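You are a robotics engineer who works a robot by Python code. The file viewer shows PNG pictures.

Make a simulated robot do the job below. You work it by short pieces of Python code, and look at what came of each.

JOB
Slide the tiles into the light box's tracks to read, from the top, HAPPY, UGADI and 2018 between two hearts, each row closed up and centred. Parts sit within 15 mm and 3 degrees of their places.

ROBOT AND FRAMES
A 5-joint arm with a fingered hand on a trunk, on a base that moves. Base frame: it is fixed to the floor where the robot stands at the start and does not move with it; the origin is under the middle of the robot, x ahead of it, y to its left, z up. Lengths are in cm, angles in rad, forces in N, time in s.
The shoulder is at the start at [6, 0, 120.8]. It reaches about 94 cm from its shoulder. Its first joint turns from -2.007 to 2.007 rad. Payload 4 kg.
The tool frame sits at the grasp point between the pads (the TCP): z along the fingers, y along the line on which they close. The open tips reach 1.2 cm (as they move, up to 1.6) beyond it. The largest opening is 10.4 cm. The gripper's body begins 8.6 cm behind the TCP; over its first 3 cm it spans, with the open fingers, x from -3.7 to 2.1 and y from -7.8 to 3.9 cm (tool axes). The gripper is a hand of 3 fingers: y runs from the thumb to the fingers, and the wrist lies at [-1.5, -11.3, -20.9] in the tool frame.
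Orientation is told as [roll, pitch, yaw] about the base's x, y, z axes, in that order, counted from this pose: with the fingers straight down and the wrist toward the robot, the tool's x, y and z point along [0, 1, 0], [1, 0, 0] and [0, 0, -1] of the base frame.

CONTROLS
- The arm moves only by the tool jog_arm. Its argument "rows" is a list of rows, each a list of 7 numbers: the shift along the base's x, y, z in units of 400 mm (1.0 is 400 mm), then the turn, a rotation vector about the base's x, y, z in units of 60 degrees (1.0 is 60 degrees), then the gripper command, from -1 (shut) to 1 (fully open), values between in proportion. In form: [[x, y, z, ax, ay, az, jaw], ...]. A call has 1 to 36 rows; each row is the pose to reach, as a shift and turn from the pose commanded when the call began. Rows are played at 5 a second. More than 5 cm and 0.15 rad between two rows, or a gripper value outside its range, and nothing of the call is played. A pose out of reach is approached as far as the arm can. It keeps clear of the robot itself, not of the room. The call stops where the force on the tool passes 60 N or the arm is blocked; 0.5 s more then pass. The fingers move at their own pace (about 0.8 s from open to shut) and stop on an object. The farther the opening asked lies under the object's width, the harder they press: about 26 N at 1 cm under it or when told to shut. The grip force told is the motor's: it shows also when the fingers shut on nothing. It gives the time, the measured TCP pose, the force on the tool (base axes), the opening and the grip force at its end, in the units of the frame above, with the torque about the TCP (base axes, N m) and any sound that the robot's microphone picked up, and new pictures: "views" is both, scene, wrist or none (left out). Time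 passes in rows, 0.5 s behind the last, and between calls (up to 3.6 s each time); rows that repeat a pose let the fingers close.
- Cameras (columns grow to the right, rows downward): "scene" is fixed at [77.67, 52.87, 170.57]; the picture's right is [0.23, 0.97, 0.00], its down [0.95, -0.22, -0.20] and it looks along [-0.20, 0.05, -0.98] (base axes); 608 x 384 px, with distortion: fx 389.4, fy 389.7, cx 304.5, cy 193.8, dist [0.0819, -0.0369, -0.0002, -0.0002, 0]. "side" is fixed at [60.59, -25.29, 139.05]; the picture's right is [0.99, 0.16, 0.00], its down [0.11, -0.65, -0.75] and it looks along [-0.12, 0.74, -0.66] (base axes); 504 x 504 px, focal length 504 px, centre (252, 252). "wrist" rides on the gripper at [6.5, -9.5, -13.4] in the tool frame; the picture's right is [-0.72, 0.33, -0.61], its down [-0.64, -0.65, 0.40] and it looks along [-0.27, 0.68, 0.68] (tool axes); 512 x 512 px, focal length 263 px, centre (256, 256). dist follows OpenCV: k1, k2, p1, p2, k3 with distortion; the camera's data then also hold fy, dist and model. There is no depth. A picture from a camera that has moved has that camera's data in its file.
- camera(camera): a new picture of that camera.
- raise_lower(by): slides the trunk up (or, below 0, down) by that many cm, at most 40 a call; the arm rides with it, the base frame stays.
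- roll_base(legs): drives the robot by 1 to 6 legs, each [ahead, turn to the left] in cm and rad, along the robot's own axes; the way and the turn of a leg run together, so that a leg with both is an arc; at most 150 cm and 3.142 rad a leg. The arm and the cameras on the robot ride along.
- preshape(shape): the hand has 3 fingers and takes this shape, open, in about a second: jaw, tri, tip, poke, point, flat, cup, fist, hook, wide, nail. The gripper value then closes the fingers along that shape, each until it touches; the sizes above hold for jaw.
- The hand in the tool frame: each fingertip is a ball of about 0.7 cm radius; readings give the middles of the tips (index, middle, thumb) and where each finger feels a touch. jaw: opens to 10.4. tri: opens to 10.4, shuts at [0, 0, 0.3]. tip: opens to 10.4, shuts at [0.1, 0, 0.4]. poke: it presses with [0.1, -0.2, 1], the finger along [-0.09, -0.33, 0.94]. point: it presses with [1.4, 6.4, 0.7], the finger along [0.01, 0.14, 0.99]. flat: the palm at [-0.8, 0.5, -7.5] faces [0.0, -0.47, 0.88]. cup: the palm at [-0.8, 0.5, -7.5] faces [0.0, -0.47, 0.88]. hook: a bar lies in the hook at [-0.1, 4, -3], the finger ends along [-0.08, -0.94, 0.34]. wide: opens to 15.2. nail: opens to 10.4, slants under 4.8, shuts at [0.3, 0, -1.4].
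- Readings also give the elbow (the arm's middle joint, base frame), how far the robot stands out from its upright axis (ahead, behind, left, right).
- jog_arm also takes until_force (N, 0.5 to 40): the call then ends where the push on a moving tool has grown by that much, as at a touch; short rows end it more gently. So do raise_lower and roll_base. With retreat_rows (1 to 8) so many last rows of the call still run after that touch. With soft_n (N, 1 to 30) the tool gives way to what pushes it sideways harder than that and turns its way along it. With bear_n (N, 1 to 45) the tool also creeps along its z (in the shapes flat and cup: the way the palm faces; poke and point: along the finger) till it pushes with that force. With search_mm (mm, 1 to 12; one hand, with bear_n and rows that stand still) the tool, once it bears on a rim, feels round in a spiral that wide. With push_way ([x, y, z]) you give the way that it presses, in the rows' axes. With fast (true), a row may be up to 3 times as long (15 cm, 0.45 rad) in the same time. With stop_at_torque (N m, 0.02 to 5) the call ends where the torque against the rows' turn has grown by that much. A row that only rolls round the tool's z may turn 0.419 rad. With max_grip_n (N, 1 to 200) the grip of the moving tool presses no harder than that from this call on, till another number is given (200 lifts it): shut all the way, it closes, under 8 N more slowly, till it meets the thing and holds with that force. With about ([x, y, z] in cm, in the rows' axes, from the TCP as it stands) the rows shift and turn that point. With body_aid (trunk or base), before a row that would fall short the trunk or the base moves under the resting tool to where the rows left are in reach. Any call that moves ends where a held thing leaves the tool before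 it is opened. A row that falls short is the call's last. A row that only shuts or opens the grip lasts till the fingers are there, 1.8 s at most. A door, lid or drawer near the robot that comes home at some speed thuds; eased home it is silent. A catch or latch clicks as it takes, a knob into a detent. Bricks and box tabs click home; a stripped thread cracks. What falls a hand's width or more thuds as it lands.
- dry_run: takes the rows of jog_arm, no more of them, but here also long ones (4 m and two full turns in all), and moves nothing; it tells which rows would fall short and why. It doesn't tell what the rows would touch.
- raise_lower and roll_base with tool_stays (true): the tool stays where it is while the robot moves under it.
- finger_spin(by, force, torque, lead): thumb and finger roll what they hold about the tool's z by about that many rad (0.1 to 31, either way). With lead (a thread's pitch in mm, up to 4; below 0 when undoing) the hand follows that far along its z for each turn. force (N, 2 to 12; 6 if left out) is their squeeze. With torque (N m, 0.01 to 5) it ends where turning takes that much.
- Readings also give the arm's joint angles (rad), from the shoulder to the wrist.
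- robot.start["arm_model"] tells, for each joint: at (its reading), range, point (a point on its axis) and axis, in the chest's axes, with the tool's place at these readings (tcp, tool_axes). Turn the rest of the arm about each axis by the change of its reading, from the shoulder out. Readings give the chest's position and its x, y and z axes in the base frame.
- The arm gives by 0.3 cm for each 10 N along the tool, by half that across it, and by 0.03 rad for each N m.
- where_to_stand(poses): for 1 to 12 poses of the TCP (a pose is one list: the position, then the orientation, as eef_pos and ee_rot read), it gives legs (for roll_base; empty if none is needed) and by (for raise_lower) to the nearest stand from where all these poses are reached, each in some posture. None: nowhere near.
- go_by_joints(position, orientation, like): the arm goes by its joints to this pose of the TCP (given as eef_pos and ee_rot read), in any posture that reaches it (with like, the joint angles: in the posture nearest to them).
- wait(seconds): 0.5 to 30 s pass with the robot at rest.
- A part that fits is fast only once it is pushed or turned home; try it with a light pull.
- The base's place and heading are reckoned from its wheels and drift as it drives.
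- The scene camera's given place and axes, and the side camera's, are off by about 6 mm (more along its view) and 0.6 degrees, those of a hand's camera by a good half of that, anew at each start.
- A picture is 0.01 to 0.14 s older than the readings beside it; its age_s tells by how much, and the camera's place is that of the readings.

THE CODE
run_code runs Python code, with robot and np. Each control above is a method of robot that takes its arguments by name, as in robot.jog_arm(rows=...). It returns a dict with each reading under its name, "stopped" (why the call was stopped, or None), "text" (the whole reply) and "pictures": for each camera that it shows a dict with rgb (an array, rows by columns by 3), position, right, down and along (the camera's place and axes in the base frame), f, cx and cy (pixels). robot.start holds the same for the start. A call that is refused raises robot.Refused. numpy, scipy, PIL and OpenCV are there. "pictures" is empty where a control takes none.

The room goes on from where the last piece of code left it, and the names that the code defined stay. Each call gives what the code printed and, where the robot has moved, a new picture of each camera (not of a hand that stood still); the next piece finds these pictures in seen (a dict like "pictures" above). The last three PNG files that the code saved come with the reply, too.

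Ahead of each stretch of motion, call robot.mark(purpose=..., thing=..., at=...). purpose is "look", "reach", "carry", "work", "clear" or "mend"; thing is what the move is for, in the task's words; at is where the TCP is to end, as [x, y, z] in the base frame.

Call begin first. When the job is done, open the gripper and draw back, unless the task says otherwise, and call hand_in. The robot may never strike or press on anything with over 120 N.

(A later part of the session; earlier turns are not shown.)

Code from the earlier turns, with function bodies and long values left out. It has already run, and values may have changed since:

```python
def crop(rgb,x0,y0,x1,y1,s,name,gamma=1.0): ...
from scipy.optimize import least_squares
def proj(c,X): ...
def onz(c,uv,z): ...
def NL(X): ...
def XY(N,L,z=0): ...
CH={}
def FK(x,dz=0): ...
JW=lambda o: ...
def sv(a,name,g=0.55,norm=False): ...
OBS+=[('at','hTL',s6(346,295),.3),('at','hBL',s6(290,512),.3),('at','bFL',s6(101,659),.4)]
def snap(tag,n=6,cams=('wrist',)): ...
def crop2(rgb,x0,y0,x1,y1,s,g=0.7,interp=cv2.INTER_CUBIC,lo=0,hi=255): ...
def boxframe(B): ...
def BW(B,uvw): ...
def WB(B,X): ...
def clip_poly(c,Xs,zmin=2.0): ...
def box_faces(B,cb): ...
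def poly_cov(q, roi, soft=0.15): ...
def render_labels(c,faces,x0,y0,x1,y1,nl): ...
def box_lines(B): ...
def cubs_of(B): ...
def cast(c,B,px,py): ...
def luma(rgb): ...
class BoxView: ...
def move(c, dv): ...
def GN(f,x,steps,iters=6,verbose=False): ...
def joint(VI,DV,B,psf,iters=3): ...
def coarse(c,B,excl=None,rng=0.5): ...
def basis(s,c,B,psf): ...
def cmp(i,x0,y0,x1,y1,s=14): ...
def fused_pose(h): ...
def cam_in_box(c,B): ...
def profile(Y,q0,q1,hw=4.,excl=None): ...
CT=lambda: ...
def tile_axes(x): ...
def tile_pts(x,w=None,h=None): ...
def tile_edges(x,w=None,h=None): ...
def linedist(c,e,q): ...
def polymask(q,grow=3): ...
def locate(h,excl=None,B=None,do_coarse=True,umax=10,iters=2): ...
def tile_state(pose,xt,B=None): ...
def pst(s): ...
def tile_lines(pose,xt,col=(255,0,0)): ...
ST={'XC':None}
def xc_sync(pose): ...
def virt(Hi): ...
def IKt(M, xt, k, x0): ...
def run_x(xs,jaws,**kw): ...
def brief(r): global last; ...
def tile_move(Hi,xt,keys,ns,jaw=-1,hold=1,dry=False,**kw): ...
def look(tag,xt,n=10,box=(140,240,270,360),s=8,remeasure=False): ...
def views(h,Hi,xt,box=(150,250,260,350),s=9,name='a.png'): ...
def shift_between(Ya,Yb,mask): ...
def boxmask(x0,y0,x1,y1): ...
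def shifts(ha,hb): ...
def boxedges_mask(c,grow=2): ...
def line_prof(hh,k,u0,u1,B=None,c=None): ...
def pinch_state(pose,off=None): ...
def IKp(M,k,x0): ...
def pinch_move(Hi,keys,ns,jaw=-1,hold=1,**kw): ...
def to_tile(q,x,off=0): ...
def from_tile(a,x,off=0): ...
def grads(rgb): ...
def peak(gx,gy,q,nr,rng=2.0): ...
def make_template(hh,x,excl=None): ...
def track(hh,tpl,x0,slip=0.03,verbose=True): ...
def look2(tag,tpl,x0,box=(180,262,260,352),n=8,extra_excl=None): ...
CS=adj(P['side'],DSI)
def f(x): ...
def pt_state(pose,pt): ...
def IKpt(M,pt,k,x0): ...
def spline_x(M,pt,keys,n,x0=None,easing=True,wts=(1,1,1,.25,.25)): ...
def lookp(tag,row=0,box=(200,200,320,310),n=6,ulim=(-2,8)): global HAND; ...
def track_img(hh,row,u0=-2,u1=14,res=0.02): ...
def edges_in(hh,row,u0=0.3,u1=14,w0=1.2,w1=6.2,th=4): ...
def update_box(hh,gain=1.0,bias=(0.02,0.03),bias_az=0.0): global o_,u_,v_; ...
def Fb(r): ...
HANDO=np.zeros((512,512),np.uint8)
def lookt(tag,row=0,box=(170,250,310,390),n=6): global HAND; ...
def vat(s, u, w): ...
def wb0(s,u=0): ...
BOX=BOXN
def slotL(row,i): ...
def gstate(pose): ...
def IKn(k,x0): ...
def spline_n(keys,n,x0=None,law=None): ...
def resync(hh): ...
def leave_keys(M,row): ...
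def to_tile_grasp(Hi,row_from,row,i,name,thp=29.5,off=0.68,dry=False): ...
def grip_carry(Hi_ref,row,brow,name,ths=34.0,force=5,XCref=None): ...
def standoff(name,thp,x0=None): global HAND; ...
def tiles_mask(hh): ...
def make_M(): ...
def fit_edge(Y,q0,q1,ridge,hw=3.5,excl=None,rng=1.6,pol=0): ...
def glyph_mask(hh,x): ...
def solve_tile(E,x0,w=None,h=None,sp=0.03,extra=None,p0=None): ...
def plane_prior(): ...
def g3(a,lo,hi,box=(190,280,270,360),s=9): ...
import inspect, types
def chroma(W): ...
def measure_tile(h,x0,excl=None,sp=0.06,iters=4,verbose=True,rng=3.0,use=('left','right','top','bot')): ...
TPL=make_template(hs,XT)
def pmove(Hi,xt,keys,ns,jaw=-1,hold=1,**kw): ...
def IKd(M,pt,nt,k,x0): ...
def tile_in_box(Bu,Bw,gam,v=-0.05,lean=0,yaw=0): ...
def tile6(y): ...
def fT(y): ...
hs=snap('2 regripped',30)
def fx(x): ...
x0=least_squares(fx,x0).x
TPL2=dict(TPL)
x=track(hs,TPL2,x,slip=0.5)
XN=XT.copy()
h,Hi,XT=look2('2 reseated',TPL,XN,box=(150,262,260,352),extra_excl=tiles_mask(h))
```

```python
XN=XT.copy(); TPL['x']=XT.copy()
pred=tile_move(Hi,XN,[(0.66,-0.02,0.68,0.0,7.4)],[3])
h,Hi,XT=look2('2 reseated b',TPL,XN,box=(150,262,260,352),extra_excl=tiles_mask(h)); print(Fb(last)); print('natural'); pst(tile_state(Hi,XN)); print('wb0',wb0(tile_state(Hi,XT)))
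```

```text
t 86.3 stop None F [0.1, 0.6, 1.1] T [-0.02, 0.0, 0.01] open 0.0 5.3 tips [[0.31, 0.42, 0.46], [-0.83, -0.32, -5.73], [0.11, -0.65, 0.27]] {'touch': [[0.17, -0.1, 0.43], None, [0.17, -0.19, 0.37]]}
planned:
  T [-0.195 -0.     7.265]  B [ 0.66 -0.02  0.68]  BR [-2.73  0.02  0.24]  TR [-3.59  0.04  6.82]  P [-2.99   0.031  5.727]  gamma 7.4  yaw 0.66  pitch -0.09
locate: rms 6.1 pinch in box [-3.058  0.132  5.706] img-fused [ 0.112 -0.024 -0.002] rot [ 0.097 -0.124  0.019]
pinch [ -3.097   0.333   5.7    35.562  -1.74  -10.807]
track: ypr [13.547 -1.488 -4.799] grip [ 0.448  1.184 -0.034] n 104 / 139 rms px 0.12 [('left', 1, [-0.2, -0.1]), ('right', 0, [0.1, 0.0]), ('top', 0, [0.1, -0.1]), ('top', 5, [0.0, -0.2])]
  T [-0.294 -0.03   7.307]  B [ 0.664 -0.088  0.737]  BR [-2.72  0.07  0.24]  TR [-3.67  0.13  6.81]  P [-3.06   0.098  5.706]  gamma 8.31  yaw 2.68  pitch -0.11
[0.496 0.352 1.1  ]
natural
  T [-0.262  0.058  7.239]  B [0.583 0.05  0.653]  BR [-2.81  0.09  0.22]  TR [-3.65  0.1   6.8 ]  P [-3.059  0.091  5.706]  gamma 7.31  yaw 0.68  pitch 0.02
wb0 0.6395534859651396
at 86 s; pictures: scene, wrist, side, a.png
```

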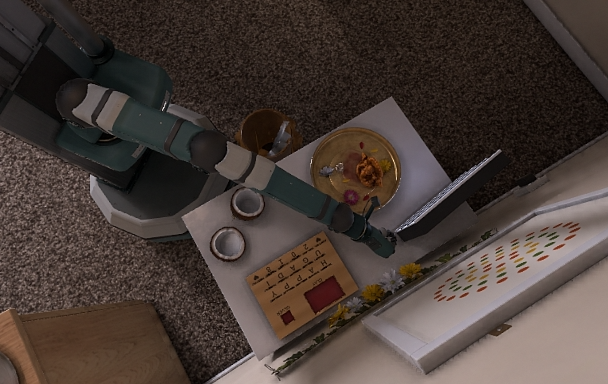

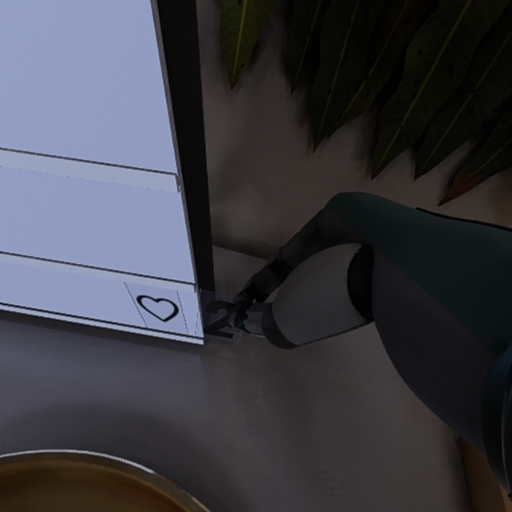

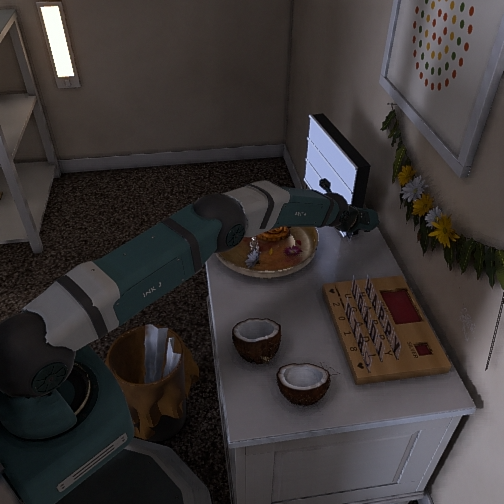

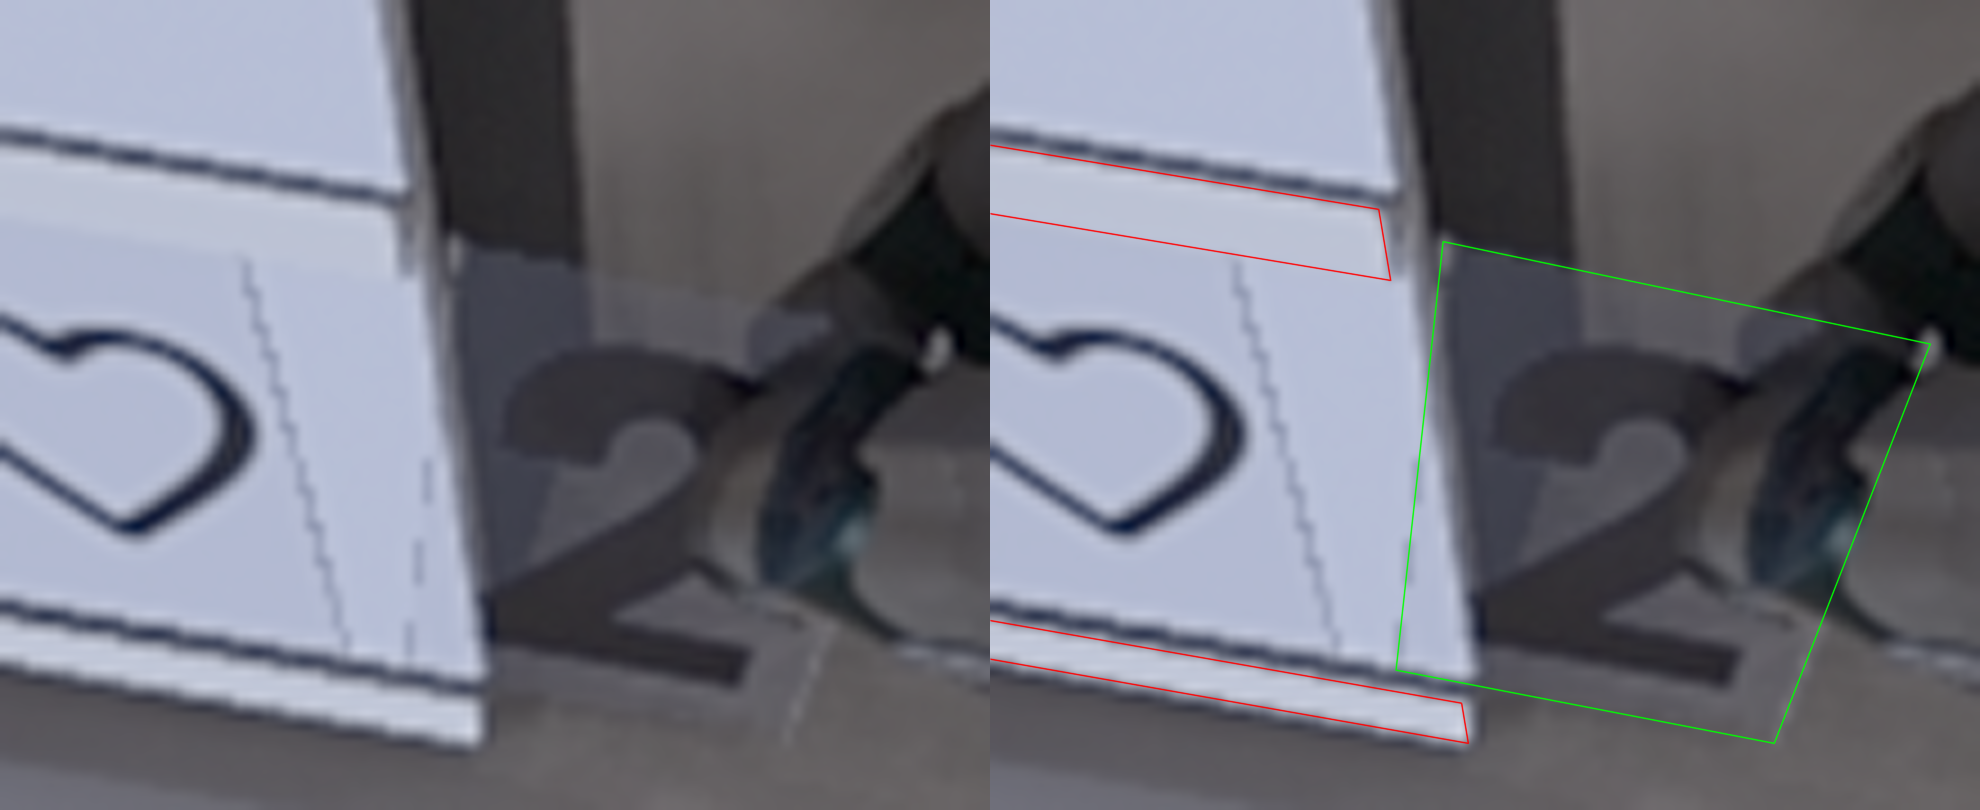

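```python
pred=pmove(Hi,XN,[(-2.47,0.0,5.84,35.0,-1.5)],[3])
h,Hi,XT=look2('2 top in b',TPL,XT,box=(150,262,260,352),extra_excl=tiles_mask(h)); print(Fb(last)); print('natural'); pst(tile_state(Hi,XN)); print('wb0',wb0(tile_state(Hi,XT)))
print(edges_in(h,0))
```

```text
t 87.3 stop None F [0.8, 0.3, -0.7] T [0.04, 0.01, -0.02] open 0.0 5.3 tips [[0.31, 0.42, 0.46], [-0.83, -0.32, -5.73], [0.11, -0.65, 0.27]] {'touch': [[0.13, -0.05, 0.36], None, [0.18, -0.19, 0.36]]}
planned P: [-2.47   0.     5.84  35.    -1.5   -9.899]
locate: rms 6.2 pinch in box [-2.344  0.032  5.873] img-fused [0.044 0.054 0.034] rot [ 0.015 -0.169 -0.025]
pinch [-2.379  0.234  5.868 35.214 -1.33  -9.859]
track: ypr [11.415 -1.244 -6.03 ] grip [ 0.459  1.159 -0.037] n 93 / 139 rms px 0.23 [('left', 1, [0.2, 0.3]), ('right', 0, [0.4, 0.1]), ('top', 0, [-0.0, 0.0]), ('top', 5, [0.0, -0.1])]
  T [ 0.459 -0.08   7.369]  B [ 1.233 -0.103  0.774]  BR [-2.16 -0.01  0.38]  TR [-2.94  0.01  6.97]  P [-2.345 -0.005  5.873]  gamma 6.7  yaw 1.54  pitch -0.02
[-0.08   0.851 -0.7  ]
natural
  T [ 0.462 -0.098  7.385]  B [ 1.259 -0.08   0.793]  BR [-2.14  0.02  0.38]  TR [-2.93  0.    6.98]  P [-2.345 -0.008  5.873]  gamma 6.88  yaw 1.67  pitch 0.36
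wb0 0.629631172615705
[(np.float64(0.59), 7.4), (np.float64(0.81), 4.2), (np.float64(1.19), 26.7), (np.float64(1.81), 4.4), (np.float64(4.03), 4.8), (np.float64(4.63), 28.4)]
at 87 s; pictures: scene, wrist, side, a.png
```

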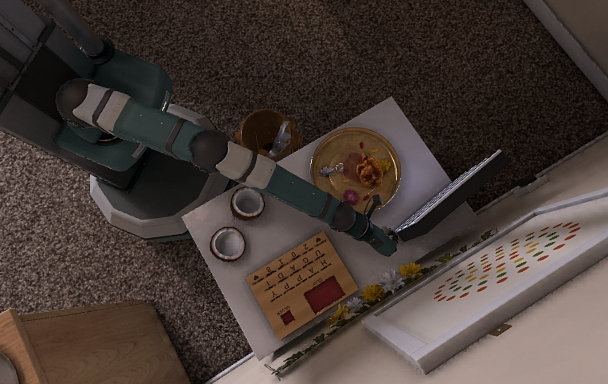

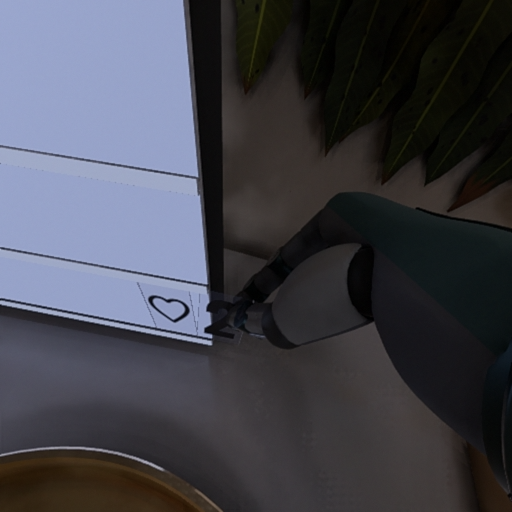

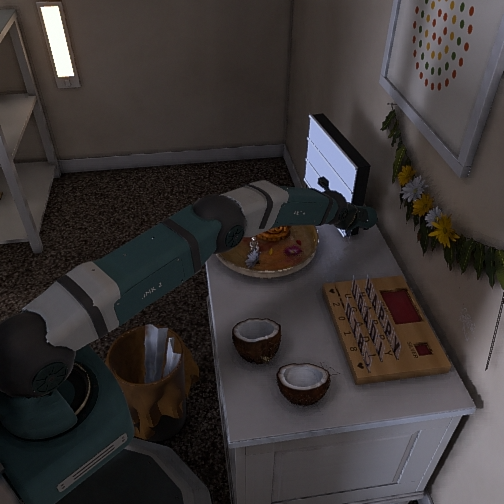

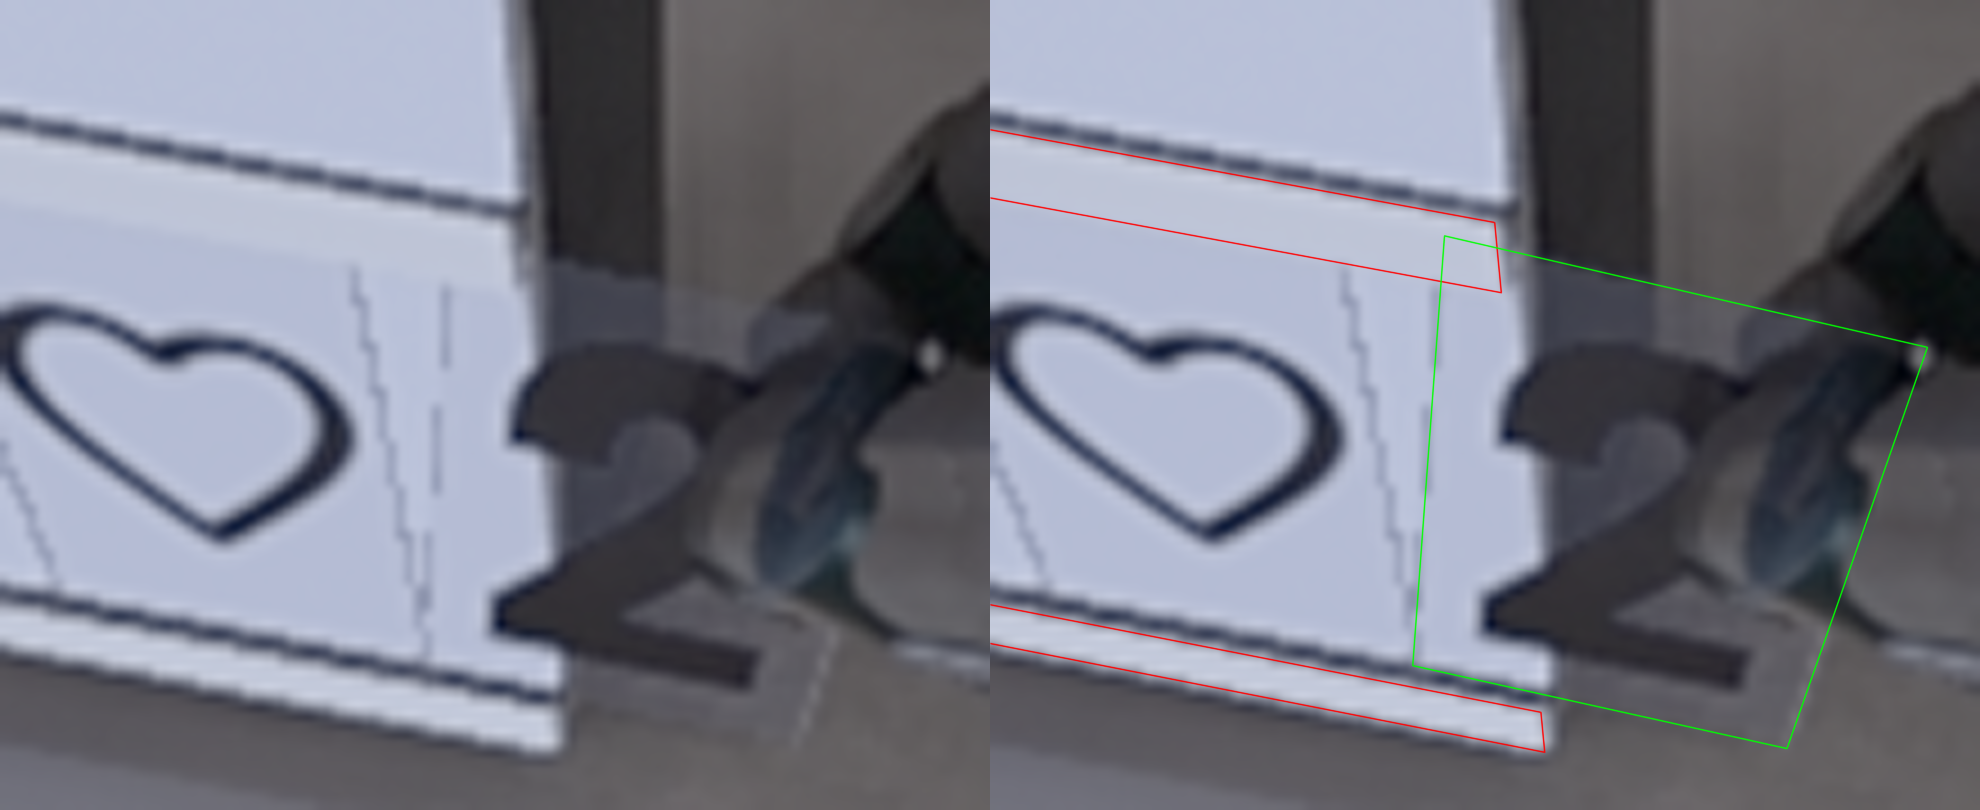

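```python
robot.mark(purpose='carry',thing='tile 2',at=[float(v) for v in BW(BOX,(-1.0,-0.2,6.3))])
pred=pmove(Hi,XN,[(-1.7,-0.08,6.02,33.0,-1.0),(-0.9,-0.1,6.1,31.0,-0.6)],[3,3])
h,Hi,XT=look2('2 deep',TPL,XT,box=(150,262,260,352),extra_excl=tiles_mask(h)); print(Fb(last)); print('natural'); pst(tile_state(Hi,XN)); print('wb0',wb0(tile_state(Hi,XT)))
print(edges_in(h,0)); sv(track_img(h,0,-2,10),'b.png')
```

```text
t 88.8 stop None F [0.3, 0.3, 1.0] T [-0.03, -0.01, -0.02] open 0.0 5.1 tips [[0.31, 0.42, 0.46], [-0.83, -0.32, -5.73], [0.11, -0.65, 0.27]] {'touch': [[0.19, -0.12, 0.42], None, [0.13, -0.2, 0.22]]}
planned P: [-0.9   -0.1    6.1   31.    -0.6   -5.441]
locate: rms 6.2 pinch in box [-1.043 -0.055  6.066] img-fused [0.112 0.056 0.028] rot [-0.011 -0.138 -0.068]
pinch [-1.063  0.149  6.064 30.809 -0.572 -5.522]
track: ypr [ 6.041  0.545 -8.159] grip [ 0.457  1.117 -0.043] n 116 / 139 rms px 0.38 [('right', 0, [0.1, 0.3])]
  T [ 1.916 -0.134  7.191]  B [ 1.936 -0.036  0.552]  BR [-1.48 -0.01  0.54]  TR [-1.5  -0.11  7.18]  P [-1.043 -0.098  6.066]  gamma 0.16  yaw 0.38  pitch 0.84
[0.139 0.401 1.   ]
natural
  T [ 1.854 -0.409  7.356]  B [ 2.135 -0.413  0.722]  BR [-1.26 -0.05  0.58]  TR [-1.54 -0.05  7.21]  P [-1.047 -0.095  6.066]  gamma 2.42  yaw 6.07  pitch 0.22
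wb0 0.546611187557071
[(np.float64(1.43), 7.2), (np.float64(1.95), 27.8), (np.float64(3.99), 4.9), (np.float64(4.61), 24.2)]
at 89 s; pictures: scene, wrist, side, a.png, b.png
```

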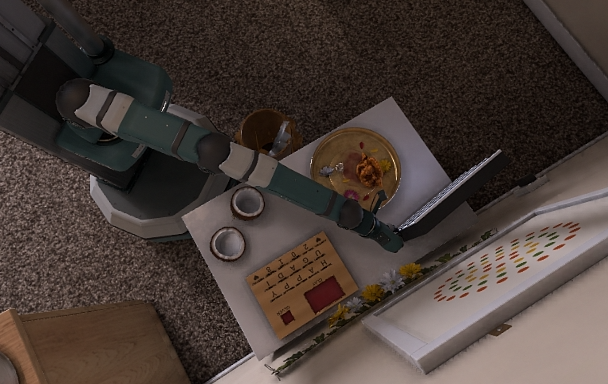

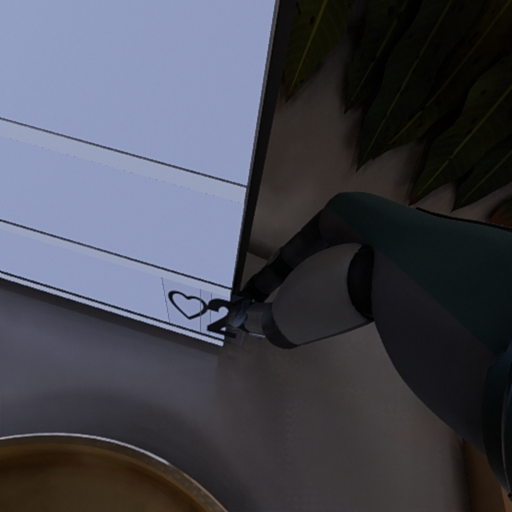

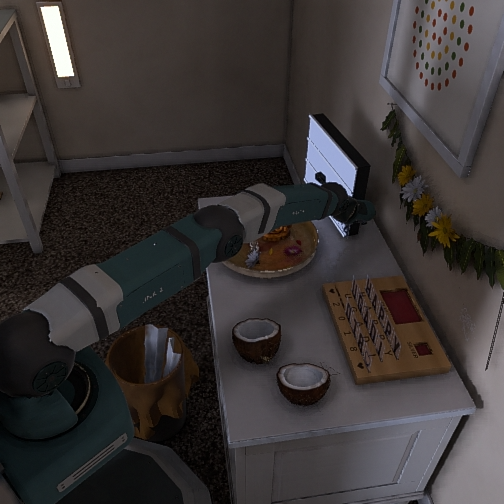

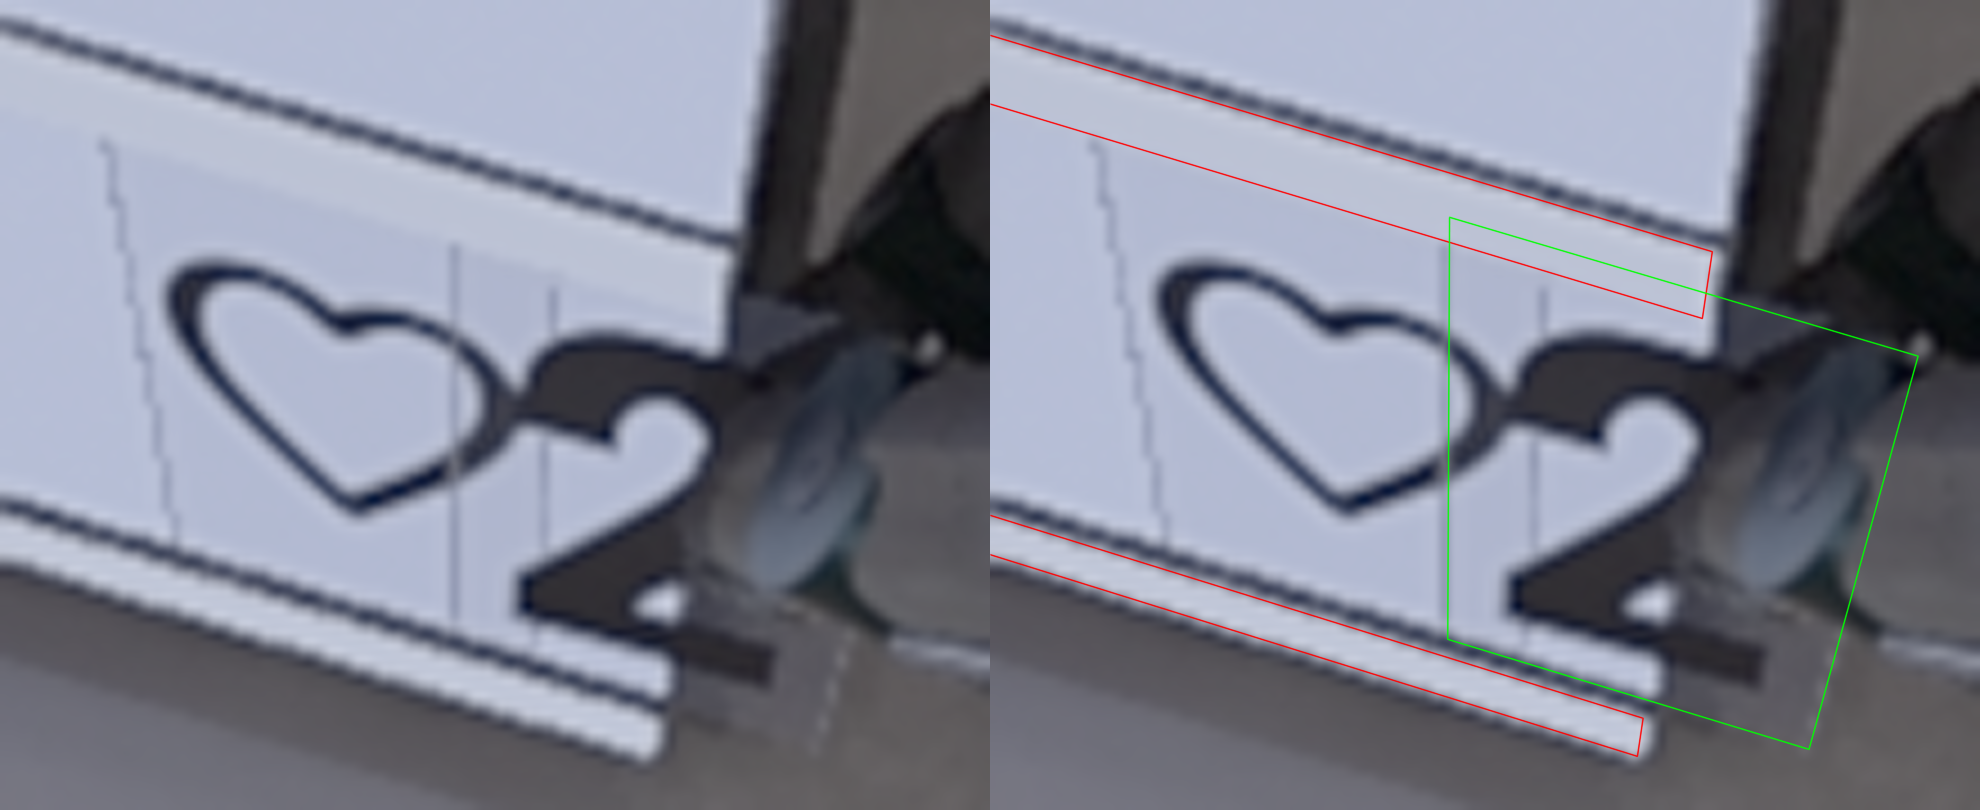

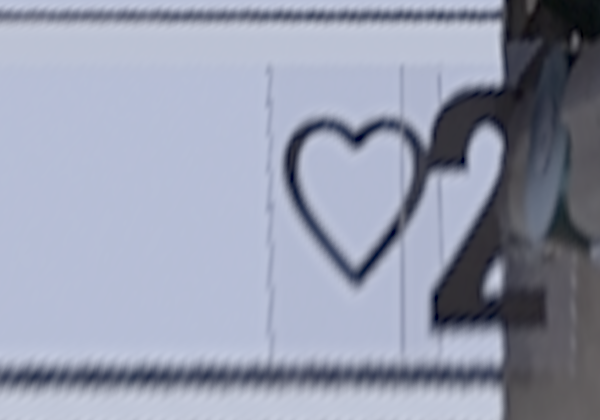

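```python
pred=pmove(Hi,XN,[(-0.88,-0.11,6.14,30.8,-0.57)],[2],hold=0)
robot.mark(purpose='clear',thing='tile 2',at=[float(v) for v in FK(ST['XC'])[0]])
run_x([ST['XC']]*2,JW(0.8))
HAND=HANDO; h=snap('2 released b',10); Hi=locate(h,tiles_mask(h)|polymask(proj(CT(),tile_pts(XT)[0]),5)); print(pinch_state(Hi,0))
crop(h['wi']['rgb'],150,262,290,362,9,'a.png',0.55); sv(track_img(h,0,-2,10),'b.png'); print(edges_in(h,0))
```

```text
t 89.5 stop None F [-0.4, -2.0, 0.4] T [0.0, 0.02, 0.01] open 0.0 4.7 tips [[0.31, 0.42, 0.46], [-0.83, -0.32, -5.73], [0.11, -0.65, 0.27]] {'touch': [[0.34, -0.01, 0.49], None, [0.06, -0.13, 0.28]]}
planned P: [-0.88 -0.11  6.14 30.8  -0.57 -5.41]
t 90.9 stop None F [0.0, 0.5, 0.1] T [-0.01, -0.02, 0.0] open 0.72 0.1 tips [[0.09, 1.22, 0.43], [-0.88, -0.54, -4.95], [0.07, -1.2, 0.28]] {'mean force': [0.05, -0.83, -0.19]}
locate: rms 6.4 pinch in box [-0.848 -0.091  6.193] img-fused [ 0.039 -0.045 -0.047] rot [-0.011 -0.163 -0.216]
[-0.848 -0.091  6.193 30.901 -0.527 -5.572]
[(np.float64(1.21), 21.0), (np.float64(4.01), 4.7), (np.float64(4.61), 24.8)]
at 91 s; pictures: scene, wrist, side, a.png, b.png
```

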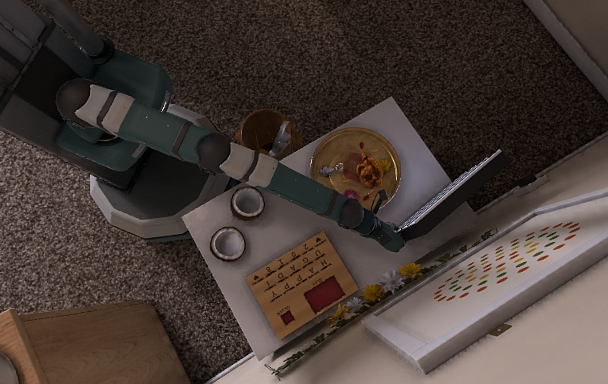

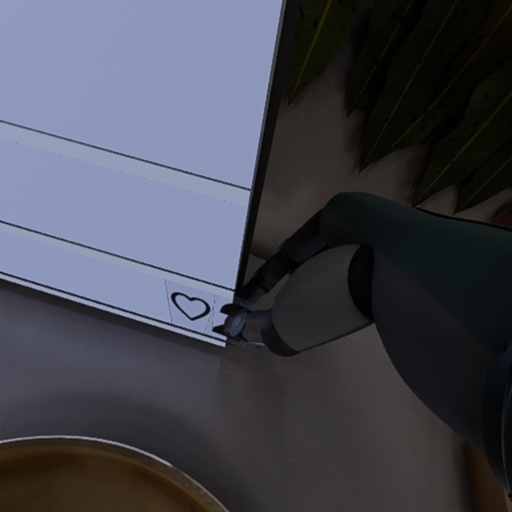

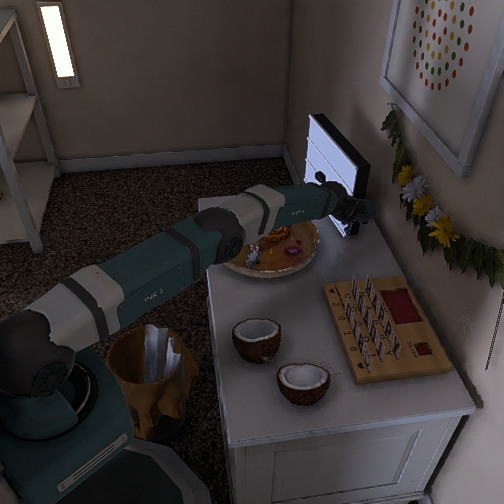

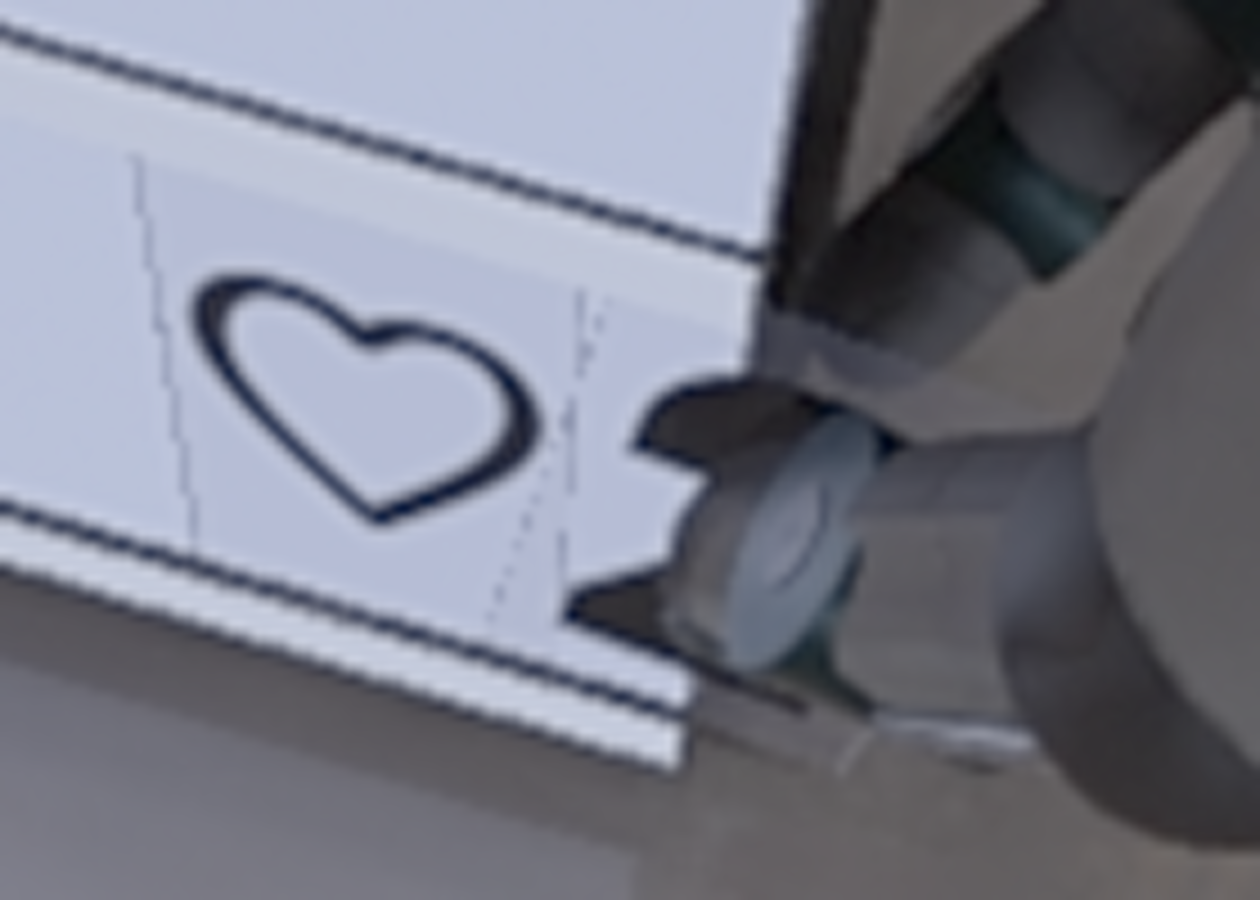

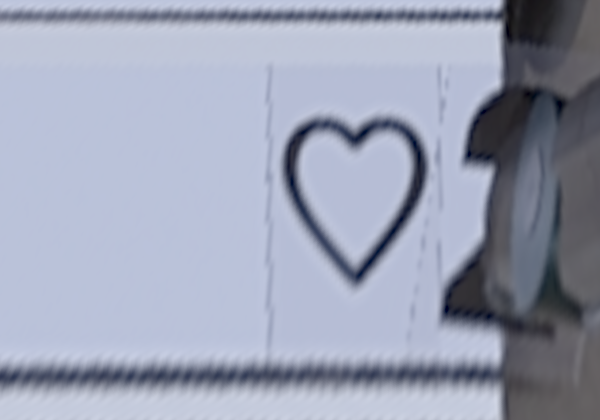

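```python
hsn=snap('map',10,cams=('scene','side'))
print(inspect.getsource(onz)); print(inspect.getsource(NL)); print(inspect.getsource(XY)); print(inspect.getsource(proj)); print(OBS if not isinstance(OBS,dict) else OBS.keys())
print(type(CS), CS.keys() if isinstance(CS,dict) else CS)
crop(hsn['cams']['scene']['rgb'],0,0,608,384,3,'a.png',0.55); crop(hsn['cams']['side']['rgb'],0,100,504,504,3,'b.png',0.55)
```

```text
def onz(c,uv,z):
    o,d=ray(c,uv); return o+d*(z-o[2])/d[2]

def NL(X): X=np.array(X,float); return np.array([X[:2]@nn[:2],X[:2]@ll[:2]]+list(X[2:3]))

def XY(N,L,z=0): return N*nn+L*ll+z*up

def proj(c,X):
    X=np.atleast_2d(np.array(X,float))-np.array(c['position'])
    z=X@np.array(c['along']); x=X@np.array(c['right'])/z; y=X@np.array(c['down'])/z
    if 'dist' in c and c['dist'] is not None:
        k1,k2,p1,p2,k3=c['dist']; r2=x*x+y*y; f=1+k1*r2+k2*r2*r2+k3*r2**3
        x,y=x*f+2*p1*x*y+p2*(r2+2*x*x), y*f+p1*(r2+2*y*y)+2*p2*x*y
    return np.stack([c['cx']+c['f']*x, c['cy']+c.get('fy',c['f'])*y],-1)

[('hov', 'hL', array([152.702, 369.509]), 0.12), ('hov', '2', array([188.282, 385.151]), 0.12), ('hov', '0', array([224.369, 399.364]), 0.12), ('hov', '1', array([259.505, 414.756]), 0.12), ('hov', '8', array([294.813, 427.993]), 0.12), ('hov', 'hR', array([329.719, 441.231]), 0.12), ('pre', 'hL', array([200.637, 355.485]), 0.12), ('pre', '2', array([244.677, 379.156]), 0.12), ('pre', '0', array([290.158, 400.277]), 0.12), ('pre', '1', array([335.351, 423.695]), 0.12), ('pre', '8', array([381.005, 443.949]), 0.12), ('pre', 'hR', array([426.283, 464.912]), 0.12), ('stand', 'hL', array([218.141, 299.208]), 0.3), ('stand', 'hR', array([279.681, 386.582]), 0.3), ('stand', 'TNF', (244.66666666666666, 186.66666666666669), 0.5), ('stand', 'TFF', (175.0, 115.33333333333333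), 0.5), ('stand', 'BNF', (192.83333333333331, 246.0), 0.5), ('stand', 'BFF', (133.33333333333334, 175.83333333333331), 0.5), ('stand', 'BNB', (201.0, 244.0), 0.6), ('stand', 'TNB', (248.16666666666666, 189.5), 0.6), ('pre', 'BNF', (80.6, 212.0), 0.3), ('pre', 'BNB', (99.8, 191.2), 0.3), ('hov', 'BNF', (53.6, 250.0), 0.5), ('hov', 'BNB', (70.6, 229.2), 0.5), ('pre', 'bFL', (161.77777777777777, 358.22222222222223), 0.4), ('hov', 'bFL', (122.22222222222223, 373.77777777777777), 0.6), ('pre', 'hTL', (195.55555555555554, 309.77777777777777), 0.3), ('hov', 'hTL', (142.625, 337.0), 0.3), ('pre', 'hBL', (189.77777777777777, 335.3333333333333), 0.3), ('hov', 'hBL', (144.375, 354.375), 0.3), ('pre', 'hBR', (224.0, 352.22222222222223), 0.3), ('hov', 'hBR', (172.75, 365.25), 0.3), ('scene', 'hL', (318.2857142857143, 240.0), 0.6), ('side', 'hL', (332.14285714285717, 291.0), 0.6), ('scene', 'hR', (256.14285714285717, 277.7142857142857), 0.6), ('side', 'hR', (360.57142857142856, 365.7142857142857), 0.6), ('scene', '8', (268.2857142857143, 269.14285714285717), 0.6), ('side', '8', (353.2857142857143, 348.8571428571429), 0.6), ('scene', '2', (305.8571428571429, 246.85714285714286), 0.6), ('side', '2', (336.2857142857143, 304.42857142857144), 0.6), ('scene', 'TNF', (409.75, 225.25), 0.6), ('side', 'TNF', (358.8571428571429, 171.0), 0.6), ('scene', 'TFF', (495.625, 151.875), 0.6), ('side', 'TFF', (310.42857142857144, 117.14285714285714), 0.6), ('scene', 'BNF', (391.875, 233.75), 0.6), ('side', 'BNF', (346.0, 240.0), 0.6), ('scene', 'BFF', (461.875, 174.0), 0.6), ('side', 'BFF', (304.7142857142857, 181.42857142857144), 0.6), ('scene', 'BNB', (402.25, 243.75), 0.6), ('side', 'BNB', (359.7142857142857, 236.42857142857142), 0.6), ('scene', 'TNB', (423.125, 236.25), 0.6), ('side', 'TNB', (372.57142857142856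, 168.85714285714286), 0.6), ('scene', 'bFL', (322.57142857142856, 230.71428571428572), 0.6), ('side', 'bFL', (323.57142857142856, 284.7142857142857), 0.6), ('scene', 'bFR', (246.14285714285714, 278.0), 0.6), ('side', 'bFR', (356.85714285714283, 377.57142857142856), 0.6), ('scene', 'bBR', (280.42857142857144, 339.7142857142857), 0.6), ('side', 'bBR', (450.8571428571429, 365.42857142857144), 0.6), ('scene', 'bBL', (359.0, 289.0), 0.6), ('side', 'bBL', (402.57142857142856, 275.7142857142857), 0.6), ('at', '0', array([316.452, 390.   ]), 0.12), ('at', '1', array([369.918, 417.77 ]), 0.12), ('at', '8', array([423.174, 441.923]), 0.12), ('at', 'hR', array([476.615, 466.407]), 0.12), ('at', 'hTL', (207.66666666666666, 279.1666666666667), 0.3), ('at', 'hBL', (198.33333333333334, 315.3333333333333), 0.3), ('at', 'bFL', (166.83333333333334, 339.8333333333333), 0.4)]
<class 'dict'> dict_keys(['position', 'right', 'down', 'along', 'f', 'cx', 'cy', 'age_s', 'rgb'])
at 91 s; pictures: a.png, b.png
```

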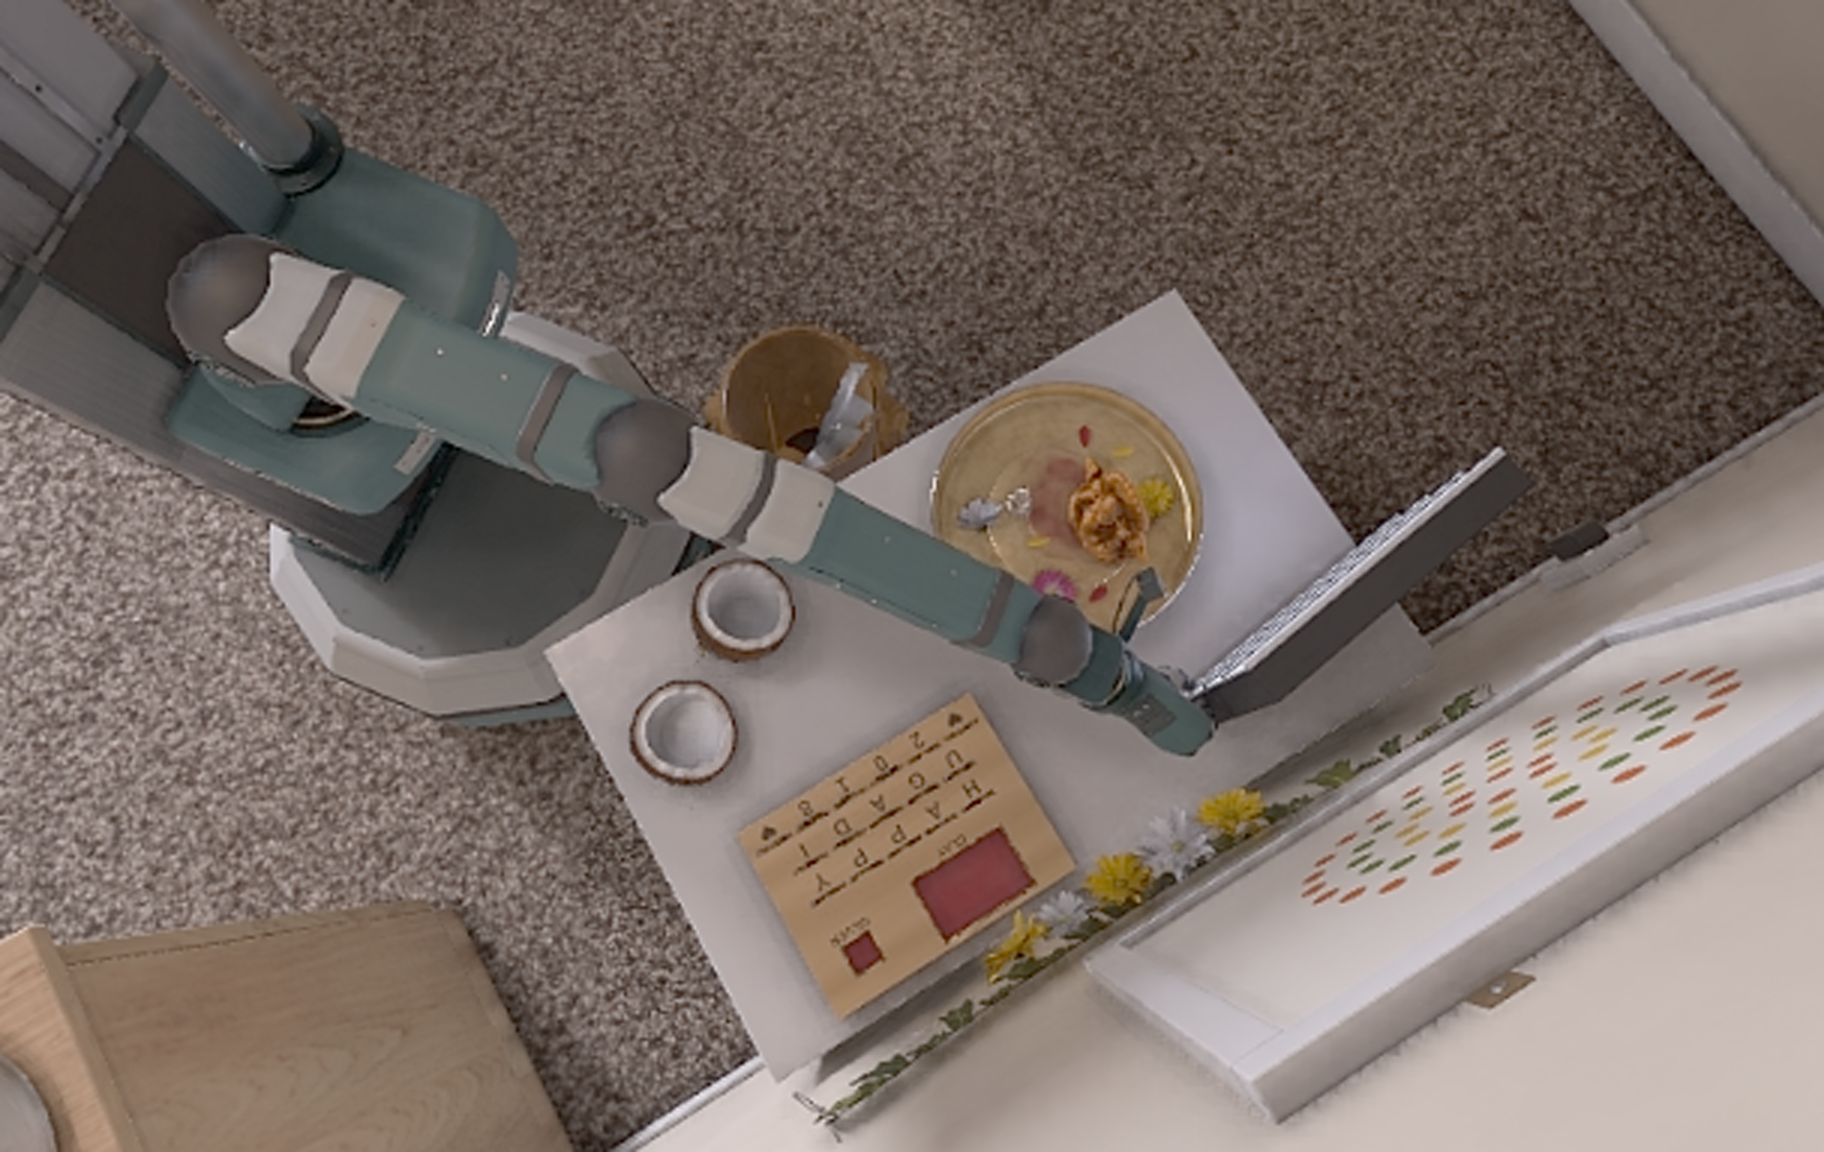

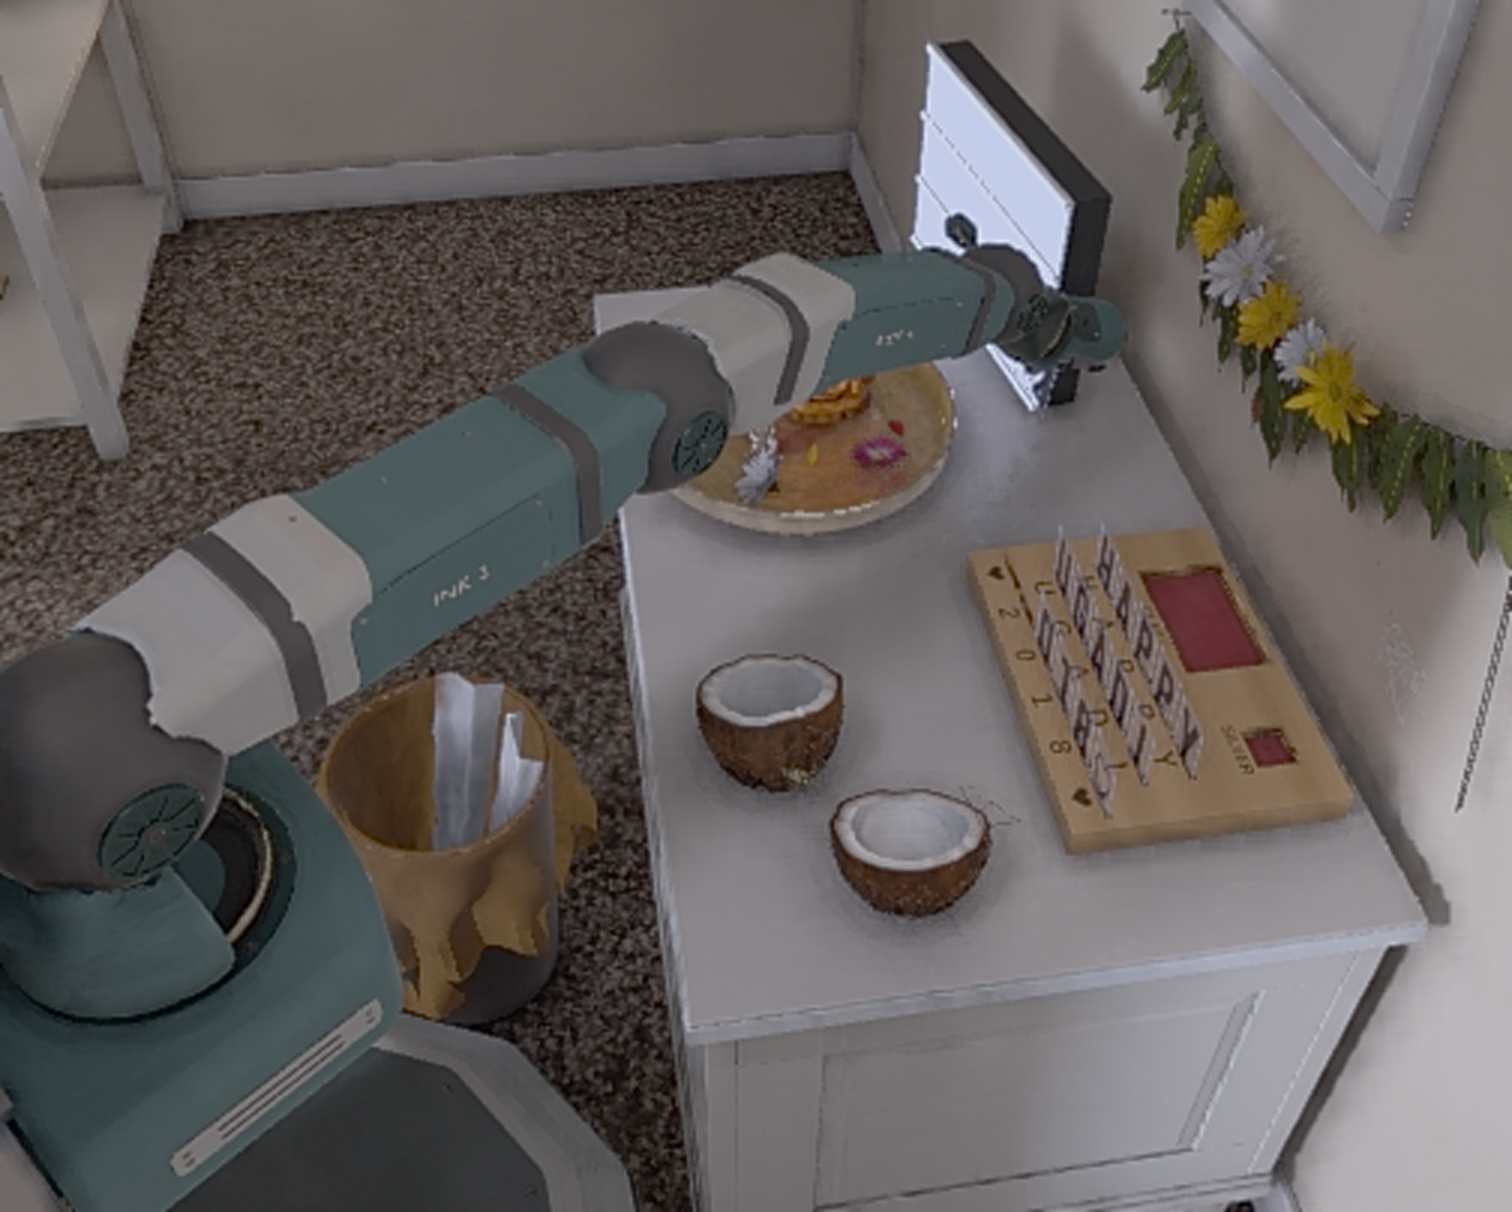

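```python
csc=hsn['cams']['scene']; csd=hsn['cams']['side']
S3=lambda x,y:np.array([x/3,y/3]); D3=lambda x,y:np.array([x/3,y/3+100])
for q in [(546,651),(1173,290),(779,1082),(1434,665)]: print('top',NL(onz(csc,S3(*q),50.8)))
for q in [(687,1030),(594,297),(1423,922)]: print('top side',NL(onz(csd,D3(*q),50.8)))
for zz in (24,28,32):
    P1=np.array([NL(onz(csc,S3(*q),zz))[:2] for q in [(718,400),(745,345),(805,326),(865,350),(892,400),(740,445)]])
    P2=np.array([NL(onz(csd,D3(*q),zz))[:2] for q in [(320,775),(370,700),(450,674),(520,695),(553,750),(510,825),(420,855),(345,830)]])
    def cf(P): s=least_squares(lambda c:np.linalg.norm(P-c[:2],axis=1)-c[2],np.r_[P.mean(0),10]); return s.x
    print(zz,cf(P1),cf(P2))
print('bin foot',[NL(onz(csd,D3(*q),0))[:2] for q in [(558,950),(530,1005),(470,1025)]])
print('base',NL([21.04,7.34]),'shoulder',NL(CH['p']+CH['R']@np.array([6,0,0])))
for zz in (10,20,25):
  print(zz,[NL(onz(csc,S3(*q),zz))[:2].round(0).tolist() for q in [(272,580),(328,670),(430,712),(560,695),(520,312),(625,355),(700,480)]])
print('box end',NL(BW(BOX,(0,0,0))),NL(BW(BOX,(30,0,0))))
print('chest of drawers',[NL(onz(csc,S3(*q),0))[:2] for q in [(460,912),(570,1150)]], 'far wall',[NL(onz(csc,S3(*q),0))[:2] for q in [(1570,0),(1824,315)]], 'shelf leg',NL(onz(csd,D3(112,460),0)))
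```

```text
top [55.561  3.151 50.8  ]
top [55.637 80.371 50.8  ]
top [103.737   3.211  50.8  ]
top [103.635  80.053  50.8  ]
top side [52.613  4.272 50.8  ]
top side [52.4   83.424 50.8  ]
top side [101.196   4.497  50.8  ]
24 [35.878 42.403 10.974] [33.364 48.79  10.586]
28 [37.361 41.963 10.675] [33.936 45.606 10.218]
32 [38.843 41.524 10.375] [34.508 42.423  9.85 ]
bin foot [array([42.25 , 41.883]), array([39.203, 36.273]), array([33.327, 35.042])]
base [22.278  0.479] shoulder [27.312  3.614 83.179]
10 [[16.0, -32.0], [31.0, -31.0], [43.0, -22.0], [50.0, -6.0], [-2.0, 15.0], [11.0, 25.0], [33.0, 25.0]]
20 [[20.0, -28.0], [35.0, -27.0], [46.0, -19.0], [53.0, -4.0], [3.0, 16.0], [16.0, 25.0], [37.0, 25.0]]
25 [[23.0, -26.0], [36.0, -25.0], [48.0, -17.0], [54.0, -3.0], [6.0, 16.0], [19.0, 25.0], [39.0, 25.0]]
box end [92.331 58.894 50.771] [88.186 88.606 50.771]
chest of drawers [array([ 67.298, -33.345]), array([102.148, -34.203])] far wall [array([ 32.719, 184.157]), array([ 95.683, 183.495])] shelf leg [-15.234 126.905   0.   ]
at 91 s; pictures: none, as the robot has not moved
```

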